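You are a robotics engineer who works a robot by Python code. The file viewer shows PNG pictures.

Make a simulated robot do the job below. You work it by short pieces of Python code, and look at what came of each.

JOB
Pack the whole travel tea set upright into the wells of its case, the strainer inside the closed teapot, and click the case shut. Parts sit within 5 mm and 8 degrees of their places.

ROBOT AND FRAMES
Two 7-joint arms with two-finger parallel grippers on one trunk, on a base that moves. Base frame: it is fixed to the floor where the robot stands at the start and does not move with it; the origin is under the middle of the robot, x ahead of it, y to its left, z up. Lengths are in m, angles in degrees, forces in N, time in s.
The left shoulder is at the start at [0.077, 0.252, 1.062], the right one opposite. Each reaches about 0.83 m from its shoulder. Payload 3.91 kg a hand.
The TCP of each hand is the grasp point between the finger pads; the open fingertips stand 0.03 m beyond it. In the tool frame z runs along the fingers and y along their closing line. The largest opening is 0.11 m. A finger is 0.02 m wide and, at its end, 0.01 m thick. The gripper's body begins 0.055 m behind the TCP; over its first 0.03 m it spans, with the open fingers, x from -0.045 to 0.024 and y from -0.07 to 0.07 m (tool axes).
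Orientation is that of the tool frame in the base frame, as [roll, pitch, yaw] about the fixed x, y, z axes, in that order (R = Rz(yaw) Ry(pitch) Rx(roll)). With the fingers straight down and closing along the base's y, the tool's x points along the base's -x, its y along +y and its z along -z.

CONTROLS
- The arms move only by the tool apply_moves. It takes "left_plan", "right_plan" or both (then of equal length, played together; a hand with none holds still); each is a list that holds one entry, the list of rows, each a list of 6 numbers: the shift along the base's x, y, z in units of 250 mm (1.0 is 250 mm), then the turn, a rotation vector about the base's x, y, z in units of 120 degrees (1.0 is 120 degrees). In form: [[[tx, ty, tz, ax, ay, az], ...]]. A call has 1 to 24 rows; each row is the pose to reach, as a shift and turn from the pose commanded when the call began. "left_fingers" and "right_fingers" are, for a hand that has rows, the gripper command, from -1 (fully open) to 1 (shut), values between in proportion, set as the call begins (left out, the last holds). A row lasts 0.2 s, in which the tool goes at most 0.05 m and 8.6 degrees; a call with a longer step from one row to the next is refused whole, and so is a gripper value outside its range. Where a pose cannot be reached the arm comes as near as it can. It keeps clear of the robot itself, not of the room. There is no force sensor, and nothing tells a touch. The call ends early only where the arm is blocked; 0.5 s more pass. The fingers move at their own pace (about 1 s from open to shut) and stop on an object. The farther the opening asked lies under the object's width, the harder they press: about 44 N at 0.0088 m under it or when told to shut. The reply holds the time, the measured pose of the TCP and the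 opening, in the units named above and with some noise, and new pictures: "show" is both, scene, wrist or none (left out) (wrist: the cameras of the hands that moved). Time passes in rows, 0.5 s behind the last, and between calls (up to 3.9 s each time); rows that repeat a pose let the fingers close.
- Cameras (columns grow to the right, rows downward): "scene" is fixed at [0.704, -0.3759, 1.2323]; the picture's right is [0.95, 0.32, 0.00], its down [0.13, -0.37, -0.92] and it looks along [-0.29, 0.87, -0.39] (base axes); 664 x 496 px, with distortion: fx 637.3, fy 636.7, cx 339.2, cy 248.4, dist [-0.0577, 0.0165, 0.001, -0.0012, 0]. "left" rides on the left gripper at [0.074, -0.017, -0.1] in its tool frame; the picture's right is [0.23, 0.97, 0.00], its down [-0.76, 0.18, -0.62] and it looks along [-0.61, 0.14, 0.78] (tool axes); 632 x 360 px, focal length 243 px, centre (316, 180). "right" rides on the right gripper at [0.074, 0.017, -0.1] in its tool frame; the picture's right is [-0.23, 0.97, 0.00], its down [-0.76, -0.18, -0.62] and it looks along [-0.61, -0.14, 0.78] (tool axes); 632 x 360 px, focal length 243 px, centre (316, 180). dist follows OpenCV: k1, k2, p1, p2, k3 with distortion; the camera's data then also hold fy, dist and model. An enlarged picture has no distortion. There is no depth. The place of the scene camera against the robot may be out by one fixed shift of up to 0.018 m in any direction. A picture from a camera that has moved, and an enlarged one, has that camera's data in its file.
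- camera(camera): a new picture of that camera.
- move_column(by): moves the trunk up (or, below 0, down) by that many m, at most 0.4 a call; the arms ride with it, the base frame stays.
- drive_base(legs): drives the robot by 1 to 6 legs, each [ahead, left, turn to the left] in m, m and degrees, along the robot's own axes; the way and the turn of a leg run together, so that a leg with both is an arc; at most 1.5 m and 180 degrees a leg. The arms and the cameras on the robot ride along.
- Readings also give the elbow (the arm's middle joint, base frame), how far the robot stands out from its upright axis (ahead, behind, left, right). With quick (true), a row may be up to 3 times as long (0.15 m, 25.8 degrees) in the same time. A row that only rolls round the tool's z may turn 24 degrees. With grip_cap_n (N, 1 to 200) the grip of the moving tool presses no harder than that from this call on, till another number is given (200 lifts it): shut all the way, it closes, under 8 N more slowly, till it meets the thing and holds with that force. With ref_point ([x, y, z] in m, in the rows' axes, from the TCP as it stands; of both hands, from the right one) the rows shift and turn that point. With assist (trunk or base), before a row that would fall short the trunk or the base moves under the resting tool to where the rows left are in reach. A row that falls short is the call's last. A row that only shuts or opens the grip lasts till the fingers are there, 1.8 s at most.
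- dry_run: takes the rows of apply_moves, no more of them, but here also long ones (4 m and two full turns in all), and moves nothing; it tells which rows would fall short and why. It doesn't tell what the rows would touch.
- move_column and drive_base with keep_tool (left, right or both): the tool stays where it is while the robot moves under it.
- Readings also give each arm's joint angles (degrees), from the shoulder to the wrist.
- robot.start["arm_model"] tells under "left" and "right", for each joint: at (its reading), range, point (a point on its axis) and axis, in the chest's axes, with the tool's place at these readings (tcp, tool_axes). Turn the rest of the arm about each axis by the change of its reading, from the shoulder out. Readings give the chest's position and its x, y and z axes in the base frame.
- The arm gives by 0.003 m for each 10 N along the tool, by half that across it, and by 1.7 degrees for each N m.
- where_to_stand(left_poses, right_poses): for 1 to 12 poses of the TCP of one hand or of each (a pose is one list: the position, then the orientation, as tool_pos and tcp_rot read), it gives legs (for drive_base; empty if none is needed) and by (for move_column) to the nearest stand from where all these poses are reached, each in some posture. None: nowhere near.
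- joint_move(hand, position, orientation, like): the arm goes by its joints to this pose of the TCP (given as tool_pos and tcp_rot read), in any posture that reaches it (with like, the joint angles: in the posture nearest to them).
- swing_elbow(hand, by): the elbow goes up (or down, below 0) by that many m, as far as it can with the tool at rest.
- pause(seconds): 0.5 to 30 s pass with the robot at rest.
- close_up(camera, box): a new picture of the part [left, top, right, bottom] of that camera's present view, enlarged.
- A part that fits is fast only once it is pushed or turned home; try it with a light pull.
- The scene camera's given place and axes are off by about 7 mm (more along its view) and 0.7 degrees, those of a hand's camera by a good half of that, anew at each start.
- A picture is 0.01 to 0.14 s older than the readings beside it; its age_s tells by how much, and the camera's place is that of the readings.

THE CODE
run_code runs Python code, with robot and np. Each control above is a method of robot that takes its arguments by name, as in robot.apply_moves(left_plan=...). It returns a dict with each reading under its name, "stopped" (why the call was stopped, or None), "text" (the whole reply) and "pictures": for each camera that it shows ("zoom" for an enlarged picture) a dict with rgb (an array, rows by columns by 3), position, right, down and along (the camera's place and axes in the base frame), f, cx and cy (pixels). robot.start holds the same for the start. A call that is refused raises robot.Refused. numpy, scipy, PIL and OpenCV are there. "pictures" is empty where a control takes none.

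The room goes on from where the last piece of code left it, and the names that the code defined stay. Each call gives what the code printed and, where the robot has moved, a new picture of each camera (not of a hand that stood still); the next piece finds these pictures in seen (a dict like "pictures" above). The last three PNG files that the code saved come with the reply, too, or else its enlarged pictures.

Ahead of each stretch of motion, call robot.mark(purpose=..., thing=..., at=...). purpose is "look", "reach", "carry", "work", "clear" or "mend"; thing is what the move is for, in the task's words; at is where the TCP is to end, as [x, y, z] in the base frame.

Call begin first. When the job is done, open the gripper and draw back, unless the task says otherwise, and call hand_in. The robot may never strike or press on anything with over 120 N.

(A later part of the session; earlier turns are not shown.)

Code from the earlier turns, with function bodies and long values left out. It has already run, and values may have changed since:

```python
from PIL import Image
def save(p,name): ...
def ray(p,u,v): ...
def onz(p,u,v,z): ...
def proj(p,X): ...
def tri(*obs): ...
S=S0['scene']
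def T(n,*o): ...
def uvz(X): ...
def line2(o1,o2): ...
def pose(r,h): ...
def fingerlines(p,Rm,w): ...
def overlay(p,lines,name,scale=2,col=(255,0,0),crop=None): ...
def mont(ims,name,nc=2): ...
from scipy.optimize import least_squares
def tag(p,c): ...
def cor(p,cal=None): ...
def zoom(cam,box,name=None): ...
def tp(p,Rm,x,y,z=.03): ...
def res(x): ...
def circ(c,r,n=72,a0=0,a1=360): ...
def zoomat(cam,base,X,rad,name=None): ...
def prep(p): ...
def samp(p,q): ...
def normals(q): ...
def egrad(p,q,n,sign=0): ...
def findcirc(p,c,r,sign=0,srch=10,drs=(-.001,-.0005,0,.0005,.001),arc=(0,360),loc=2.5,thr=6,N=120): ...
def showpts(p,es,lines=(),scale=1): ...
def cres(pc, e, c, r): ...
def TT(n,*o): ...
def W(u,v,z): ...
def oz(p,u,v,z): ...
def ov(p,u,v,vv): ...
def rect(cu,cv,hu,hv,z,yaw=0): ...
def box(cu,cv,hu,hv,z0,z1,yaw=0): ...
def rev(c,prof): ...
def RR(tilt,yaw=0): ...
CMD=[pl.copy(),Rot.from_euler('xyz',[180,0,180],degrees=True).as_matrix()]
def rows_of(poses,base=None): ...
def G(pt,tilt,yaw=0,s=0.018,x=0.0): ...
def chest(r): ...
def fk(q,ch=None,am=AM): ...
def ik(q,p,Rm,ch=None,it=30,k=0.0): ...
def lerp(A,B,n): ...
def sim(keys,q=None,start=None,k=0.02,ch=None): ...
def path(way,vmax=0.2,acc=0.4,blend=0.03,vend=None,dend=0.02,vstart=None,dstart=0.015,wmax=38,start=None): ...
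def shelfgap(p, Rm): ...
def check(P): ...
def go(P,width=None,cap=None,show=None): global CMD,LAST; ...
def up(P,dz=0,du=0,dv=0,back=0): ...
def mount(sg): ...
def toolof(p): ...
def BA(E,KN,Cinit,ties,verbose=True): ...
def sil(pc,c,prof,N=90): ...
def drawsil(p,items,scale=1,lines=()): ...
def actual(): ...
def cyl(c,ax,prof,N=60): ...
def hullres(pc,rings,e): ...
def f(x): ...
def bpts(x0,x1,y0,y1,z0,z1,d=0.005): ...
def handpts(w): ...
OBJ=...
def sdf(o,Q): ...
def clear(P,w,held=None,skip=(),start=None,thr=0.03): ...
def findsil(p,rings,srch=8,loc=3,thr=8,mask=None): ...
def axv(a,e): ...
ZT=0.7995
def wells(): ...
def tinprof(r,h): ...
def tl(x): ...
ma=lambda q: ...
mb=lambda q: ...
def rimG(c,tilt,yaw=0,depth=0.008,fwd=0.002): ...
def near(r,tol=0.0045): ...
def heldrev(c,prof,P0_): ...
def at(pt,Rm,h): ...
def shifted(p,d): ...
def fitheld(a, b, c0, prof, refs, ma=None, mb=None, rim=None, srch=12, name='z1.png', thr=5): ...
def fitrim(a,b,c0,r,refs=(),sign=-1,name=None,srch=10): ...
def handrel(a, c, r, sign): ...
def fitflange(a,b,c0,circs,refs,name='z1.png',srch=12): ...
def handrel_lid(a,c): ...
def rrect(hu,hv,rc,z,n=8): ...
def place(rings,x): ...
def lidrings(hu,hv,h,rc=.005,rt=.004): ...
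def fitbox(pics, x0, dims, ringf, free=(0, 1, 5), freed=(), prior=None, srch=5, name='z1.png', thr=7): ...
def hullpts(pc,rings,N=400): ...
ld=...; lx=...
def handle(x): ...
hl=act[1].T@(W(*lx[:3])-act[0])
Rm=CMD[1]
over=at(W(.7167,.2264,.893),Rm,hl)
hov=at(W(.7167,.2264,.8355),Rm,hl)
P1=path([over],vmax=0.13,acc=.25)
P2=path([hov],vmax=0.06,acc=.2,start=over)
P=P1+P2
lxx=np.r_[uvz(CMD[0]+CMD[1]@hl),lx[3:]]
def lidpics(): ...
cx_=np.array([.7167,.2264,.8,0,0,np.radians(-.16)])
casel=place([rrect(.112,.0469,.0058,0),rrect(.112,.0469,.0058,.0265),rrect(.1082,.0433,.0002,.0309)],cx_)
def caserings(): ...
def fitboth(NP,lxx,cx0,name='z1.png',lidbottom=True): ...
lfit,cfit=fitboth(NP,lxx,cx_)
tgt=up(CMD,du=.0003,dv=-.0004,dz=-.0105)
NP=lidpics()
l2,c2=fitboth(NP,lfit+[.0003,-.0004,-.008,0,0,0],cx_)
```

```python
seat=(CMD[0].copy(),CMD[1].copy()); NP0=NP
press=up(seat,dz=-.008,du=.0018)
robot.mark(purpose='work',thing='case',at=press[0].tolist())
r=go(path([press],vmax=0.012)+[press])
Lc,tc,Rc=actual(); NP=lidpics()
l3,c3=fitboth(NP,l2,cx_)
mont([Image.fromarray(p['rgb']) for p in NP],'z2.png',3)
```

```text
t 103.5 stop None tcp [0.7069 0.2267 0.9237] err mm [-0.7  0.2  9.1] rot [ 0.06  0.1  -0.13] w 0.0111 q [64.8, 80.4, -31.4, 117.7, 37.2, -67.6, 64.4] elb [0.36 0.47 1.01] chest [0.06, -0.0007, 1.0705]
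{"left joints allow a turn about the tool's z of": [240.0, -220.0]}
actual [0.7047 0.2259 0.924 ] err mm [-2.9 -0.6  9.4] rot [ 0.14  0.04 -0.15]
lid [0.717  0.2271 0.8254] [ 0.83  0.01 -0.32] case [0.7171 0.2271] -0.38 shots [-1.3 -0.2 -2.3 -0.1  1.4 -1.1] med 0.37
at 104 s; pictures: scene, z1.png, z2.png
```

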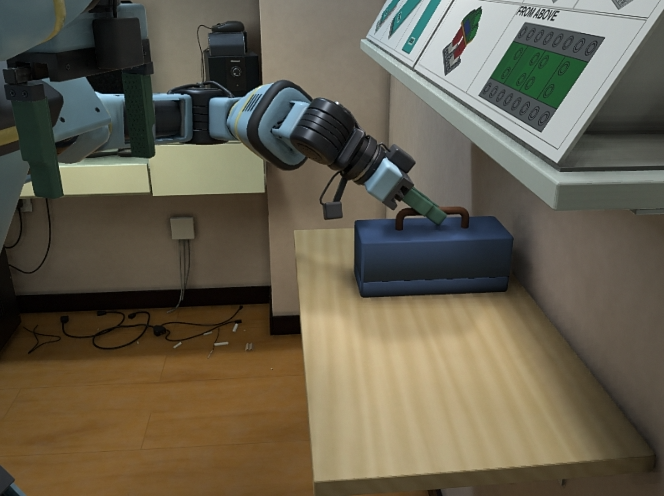

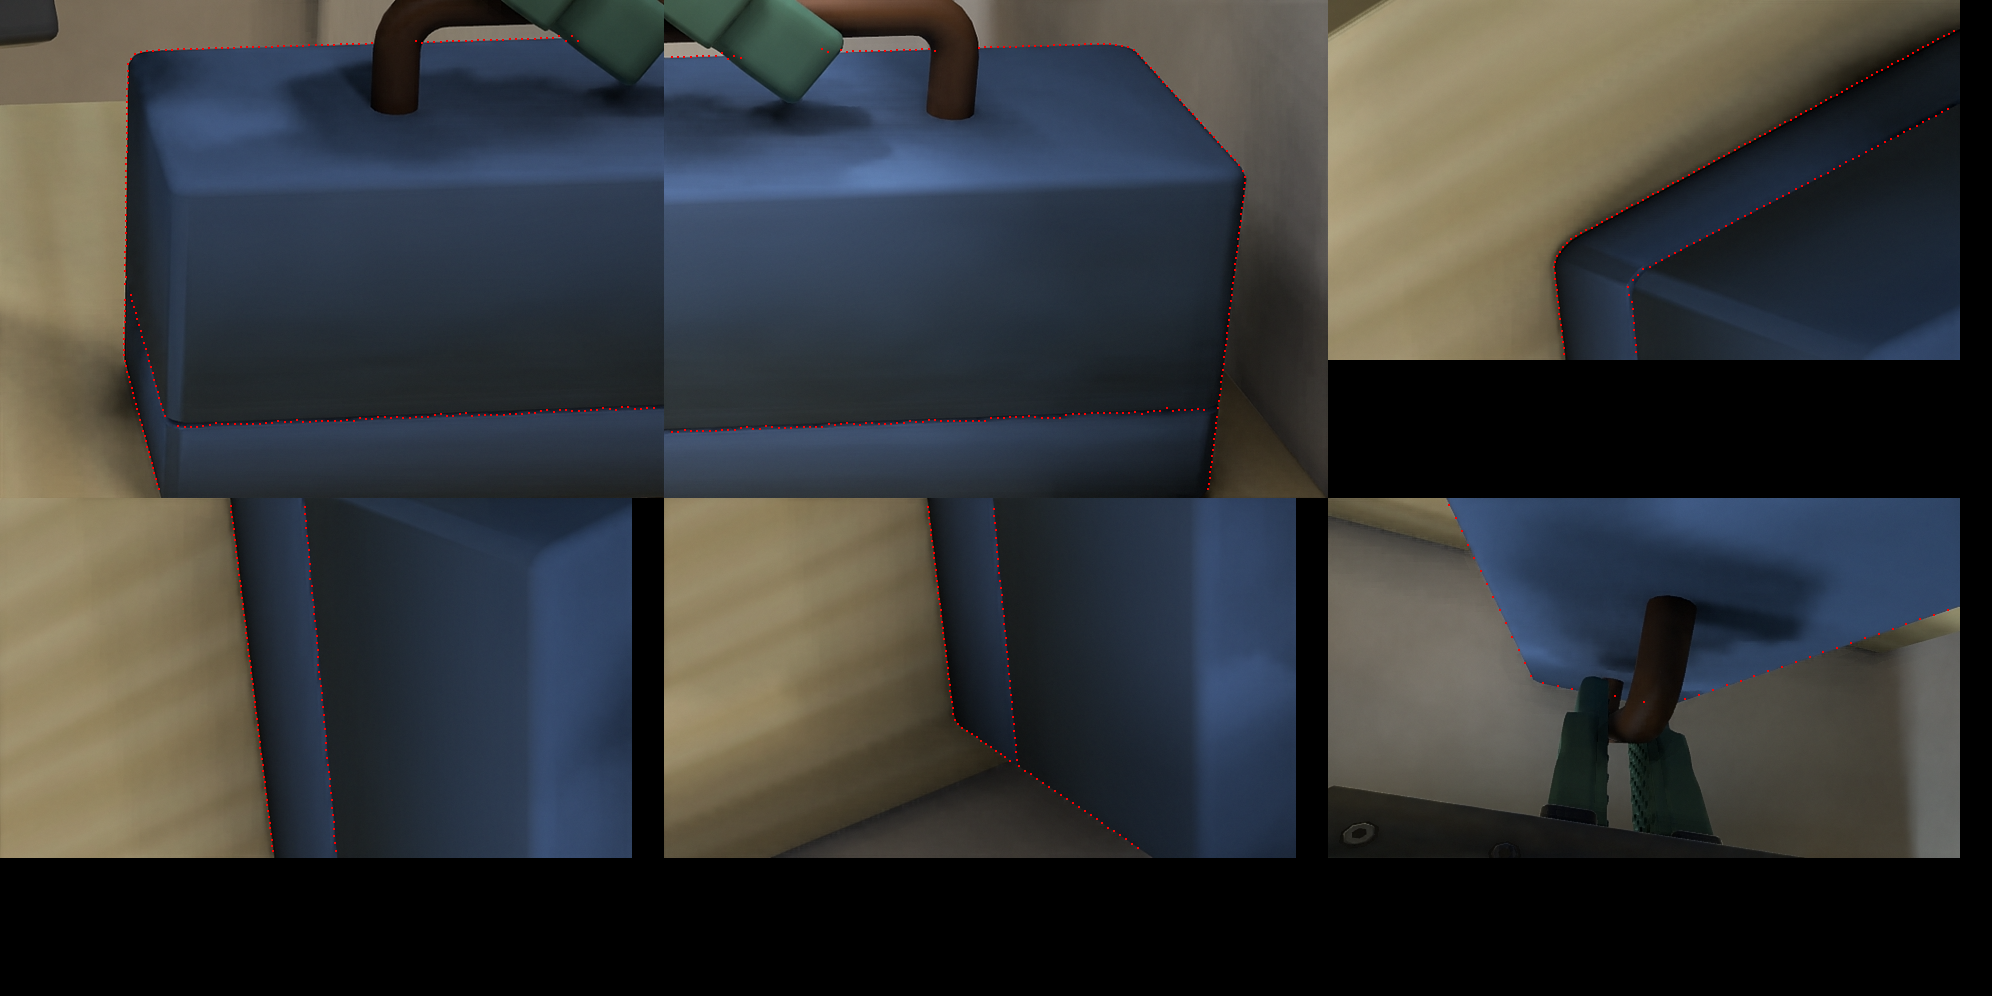

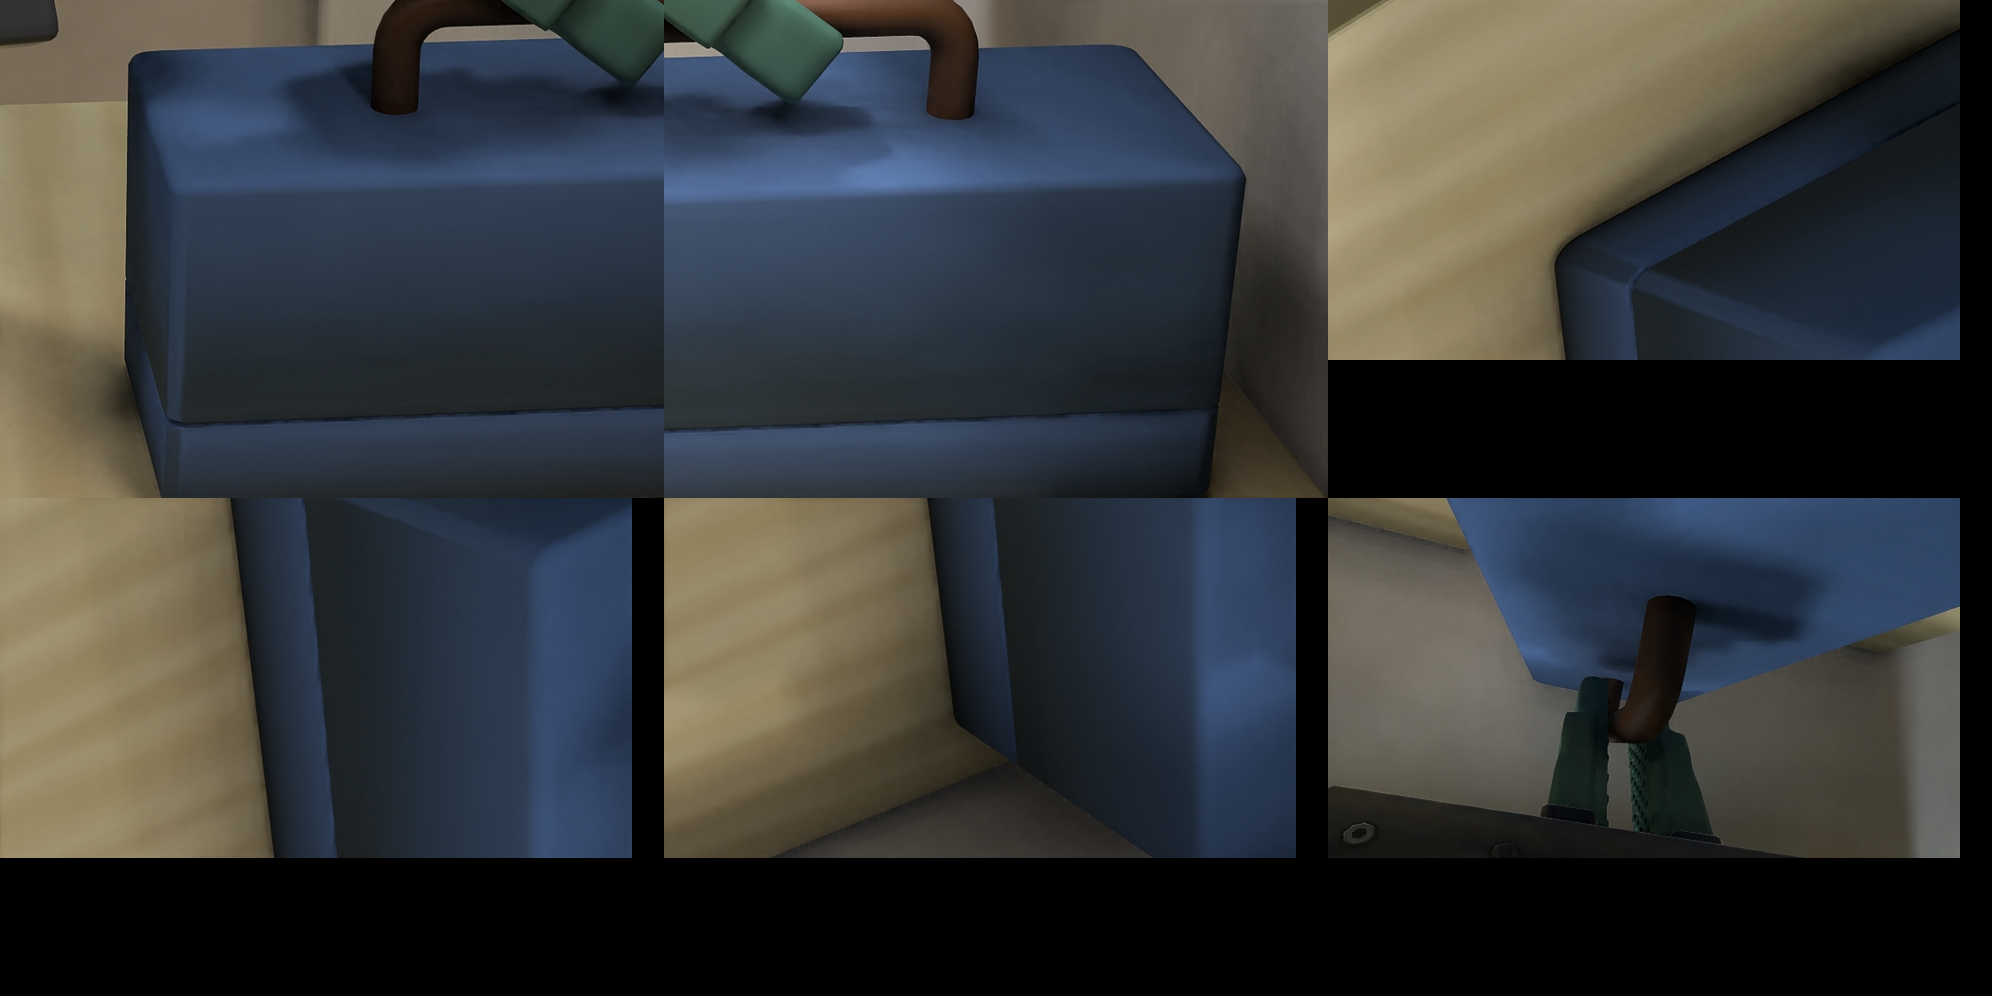

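```python
def seam(): return [zoom('scene',[348,255,418,307]),zoom('scene',[455,250,525,302])]
SA=seam()
pull=up(seat,dz=.0045)
robot.mark(purpose='work',thing='case',at=pull[0].tolist())
r=go(path([pull],vmax=0.02))
SB=seam(); mont([Image.fromarray(p['rgb']) for p in SA+SB],'z1.png')
```

```text
t 104.8 stop None tcp [0.7076 0.2264 0.9256] err mm [ 1.8 -0.1 -1.5] rot [ 0.06  0.3  -0.03] w 0.0111 q [65.3, 80.3, -31.0, 117.8, 38.0, -68.2, 63.9] elb [0.36 0.47 1.01] chest [0.0607, 0.0002, 1.0706]
{"left joints allow a turn about the tool's z of": [240.0, -220.0]}
at 105 s; pictures: scene, left, z1.png
```

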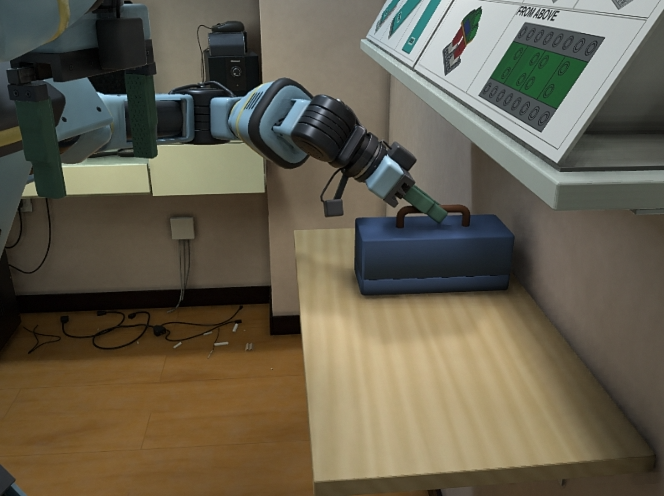

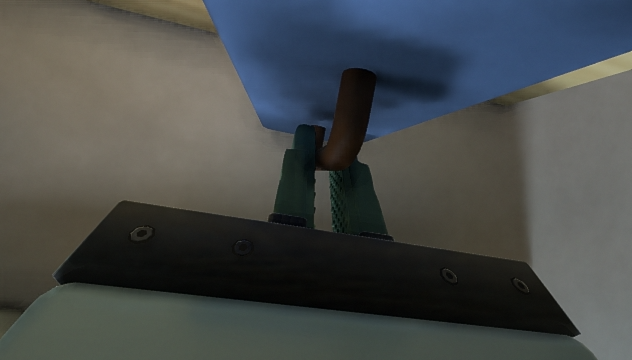

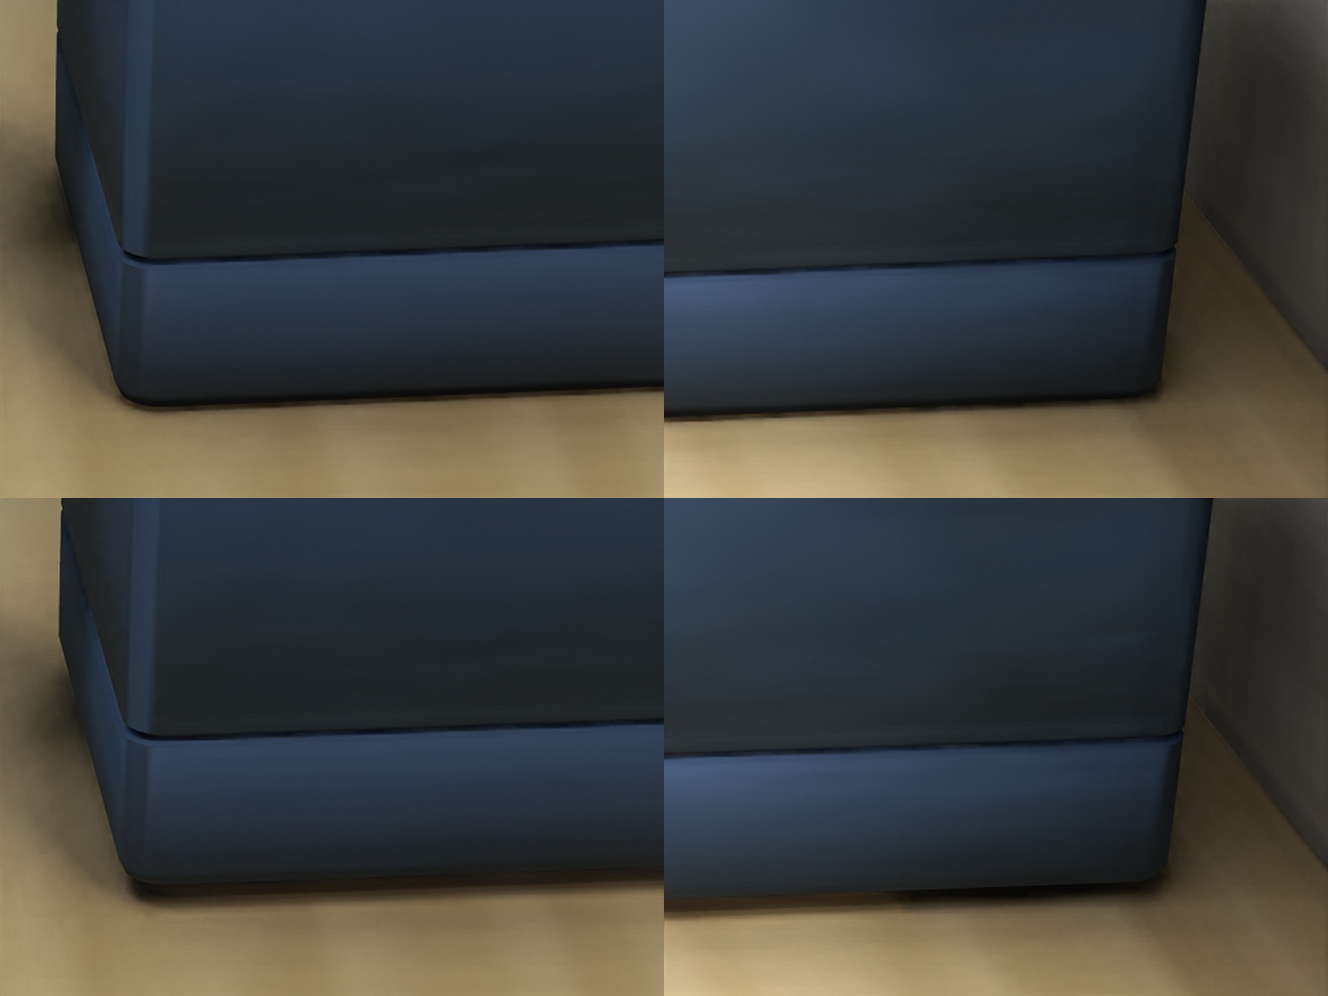

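```python
down=up(seat,dz=-.001,du=-.0005)
robot.mark(purpose='work',thing='case',at=down[0].tolist())
r=go(path([down],vmax=0.012))
OBJ={k:v for k,v in OBJ.items() if k in('table','case','shelf','strip','wall')}; OBJ['lid']=('box',.717,.227,.112,.0469,ZT,.888); OBJ['handle']=('box',.717,.227,.056,.006,.88,.922)
endp=(W(.56,.25,1.0),RR(33,-8))
P=[tuple(CMD)]*2+path([up(CMD,back=.06),endp],vmax=0.16,blend=.04); check(P); clear(P[2:],.06)
robot.mark(purpose='clear',thing='case',at=endp[0].tolist())
r=go(P,width=0.11)
SC=seam(); a=zoom('scene',[335,195,535,345]); b=zoom('right',[480,20,632,190])
mont([Image.fromarray(p['rgb']) for p in SC+[a,b]],'z1.png')
```

```text
t 105.8 stop None tcp [0.7058 0.2266 0.9233] err mm [0.5 0.  1.7] rot [ 0.   -0.   -0.31] w 0.0111 q [64.4, 80.9, -31.2, 118.2, 37.3, -67.4, 64.8] elb [0.36 0.47 1.01] chest [0.0605, -0.0003, 1.0708]
{"left joints allow a turn about the tool's z of": [240.0, -220.0]}
10 rows; shelf gap 0.067; every row is in reach
clear mm: [(9, 'fing', 'lid', np.int64(0)), (22, 'body', 'handle', np.int64(0)), (23, 'fing', 'handle', np.int64(2))]
t 109.0 stop None tcp [0.559  0.2492 1.0004] err mm [-1.  -0.8  0.4] rot [ 0.15 -0.12 -0.09] w 0.1103 q [71.3, 112.0, -28.0, 134.2, 84.7, -66.1, 54.1] elb [0.26 0.5  1.16] chest [0.0604, -0.0002, 1.0707]
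{"left joints allow a turn about the tool's z of": [220.0, -120.0]}
at 109 s; pictures: scene, left, z1.png
```

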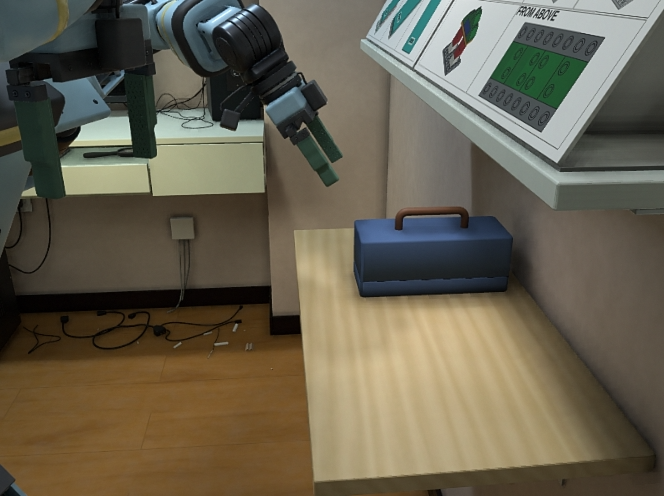

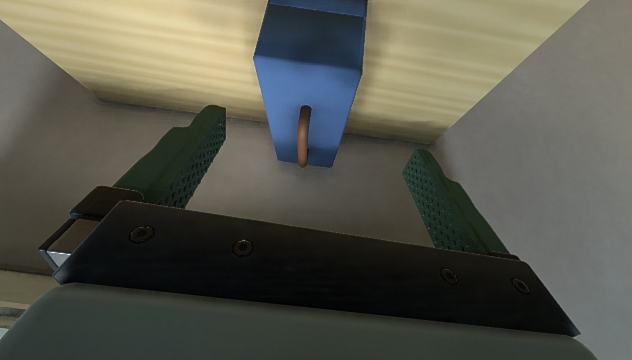

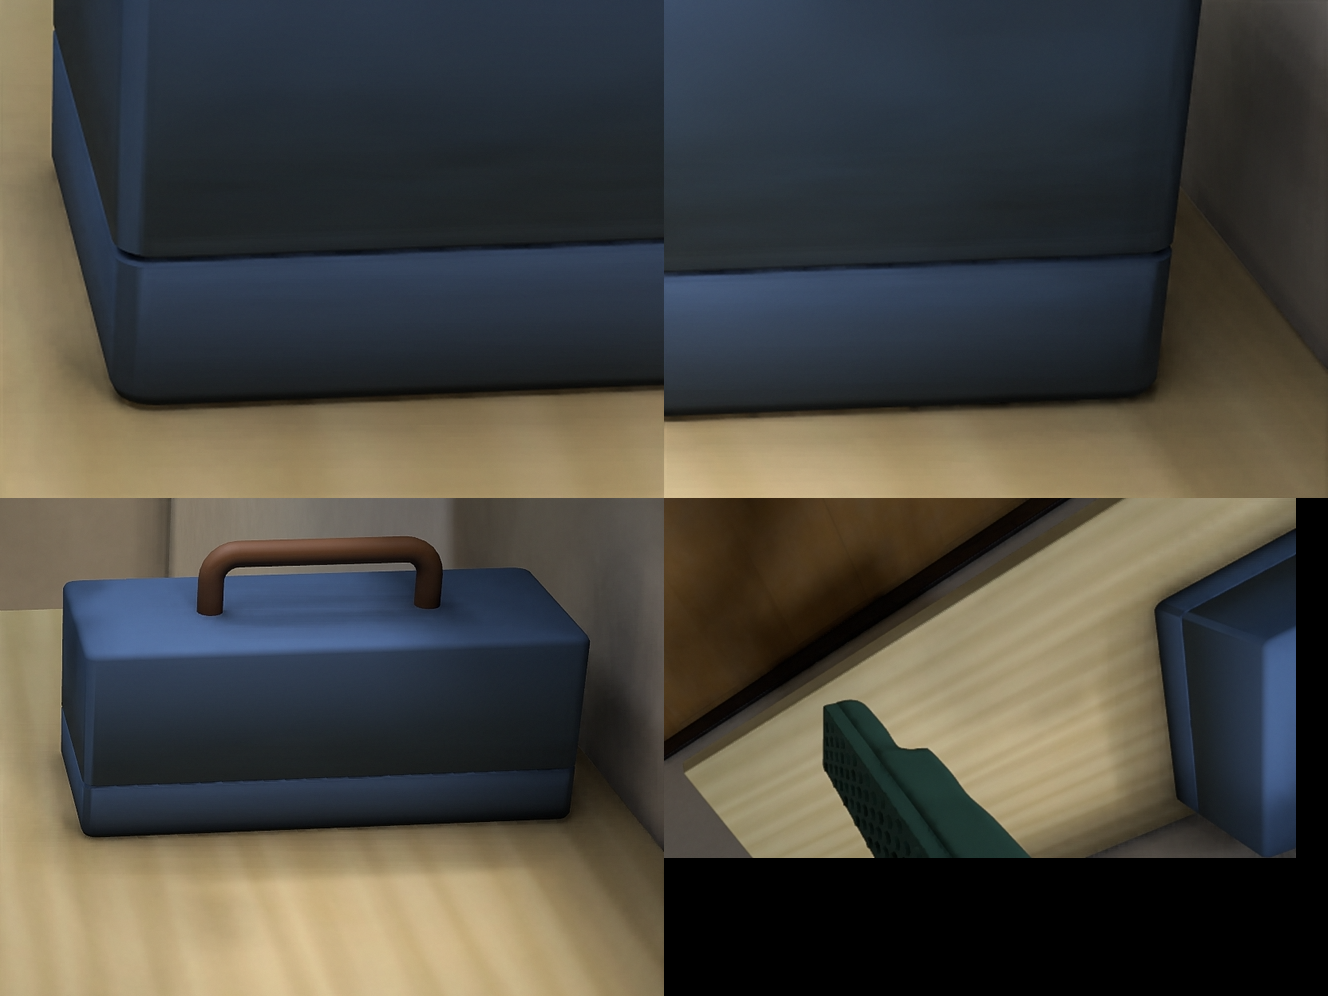

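Request:
hand_in()

```text
Handed in.
```

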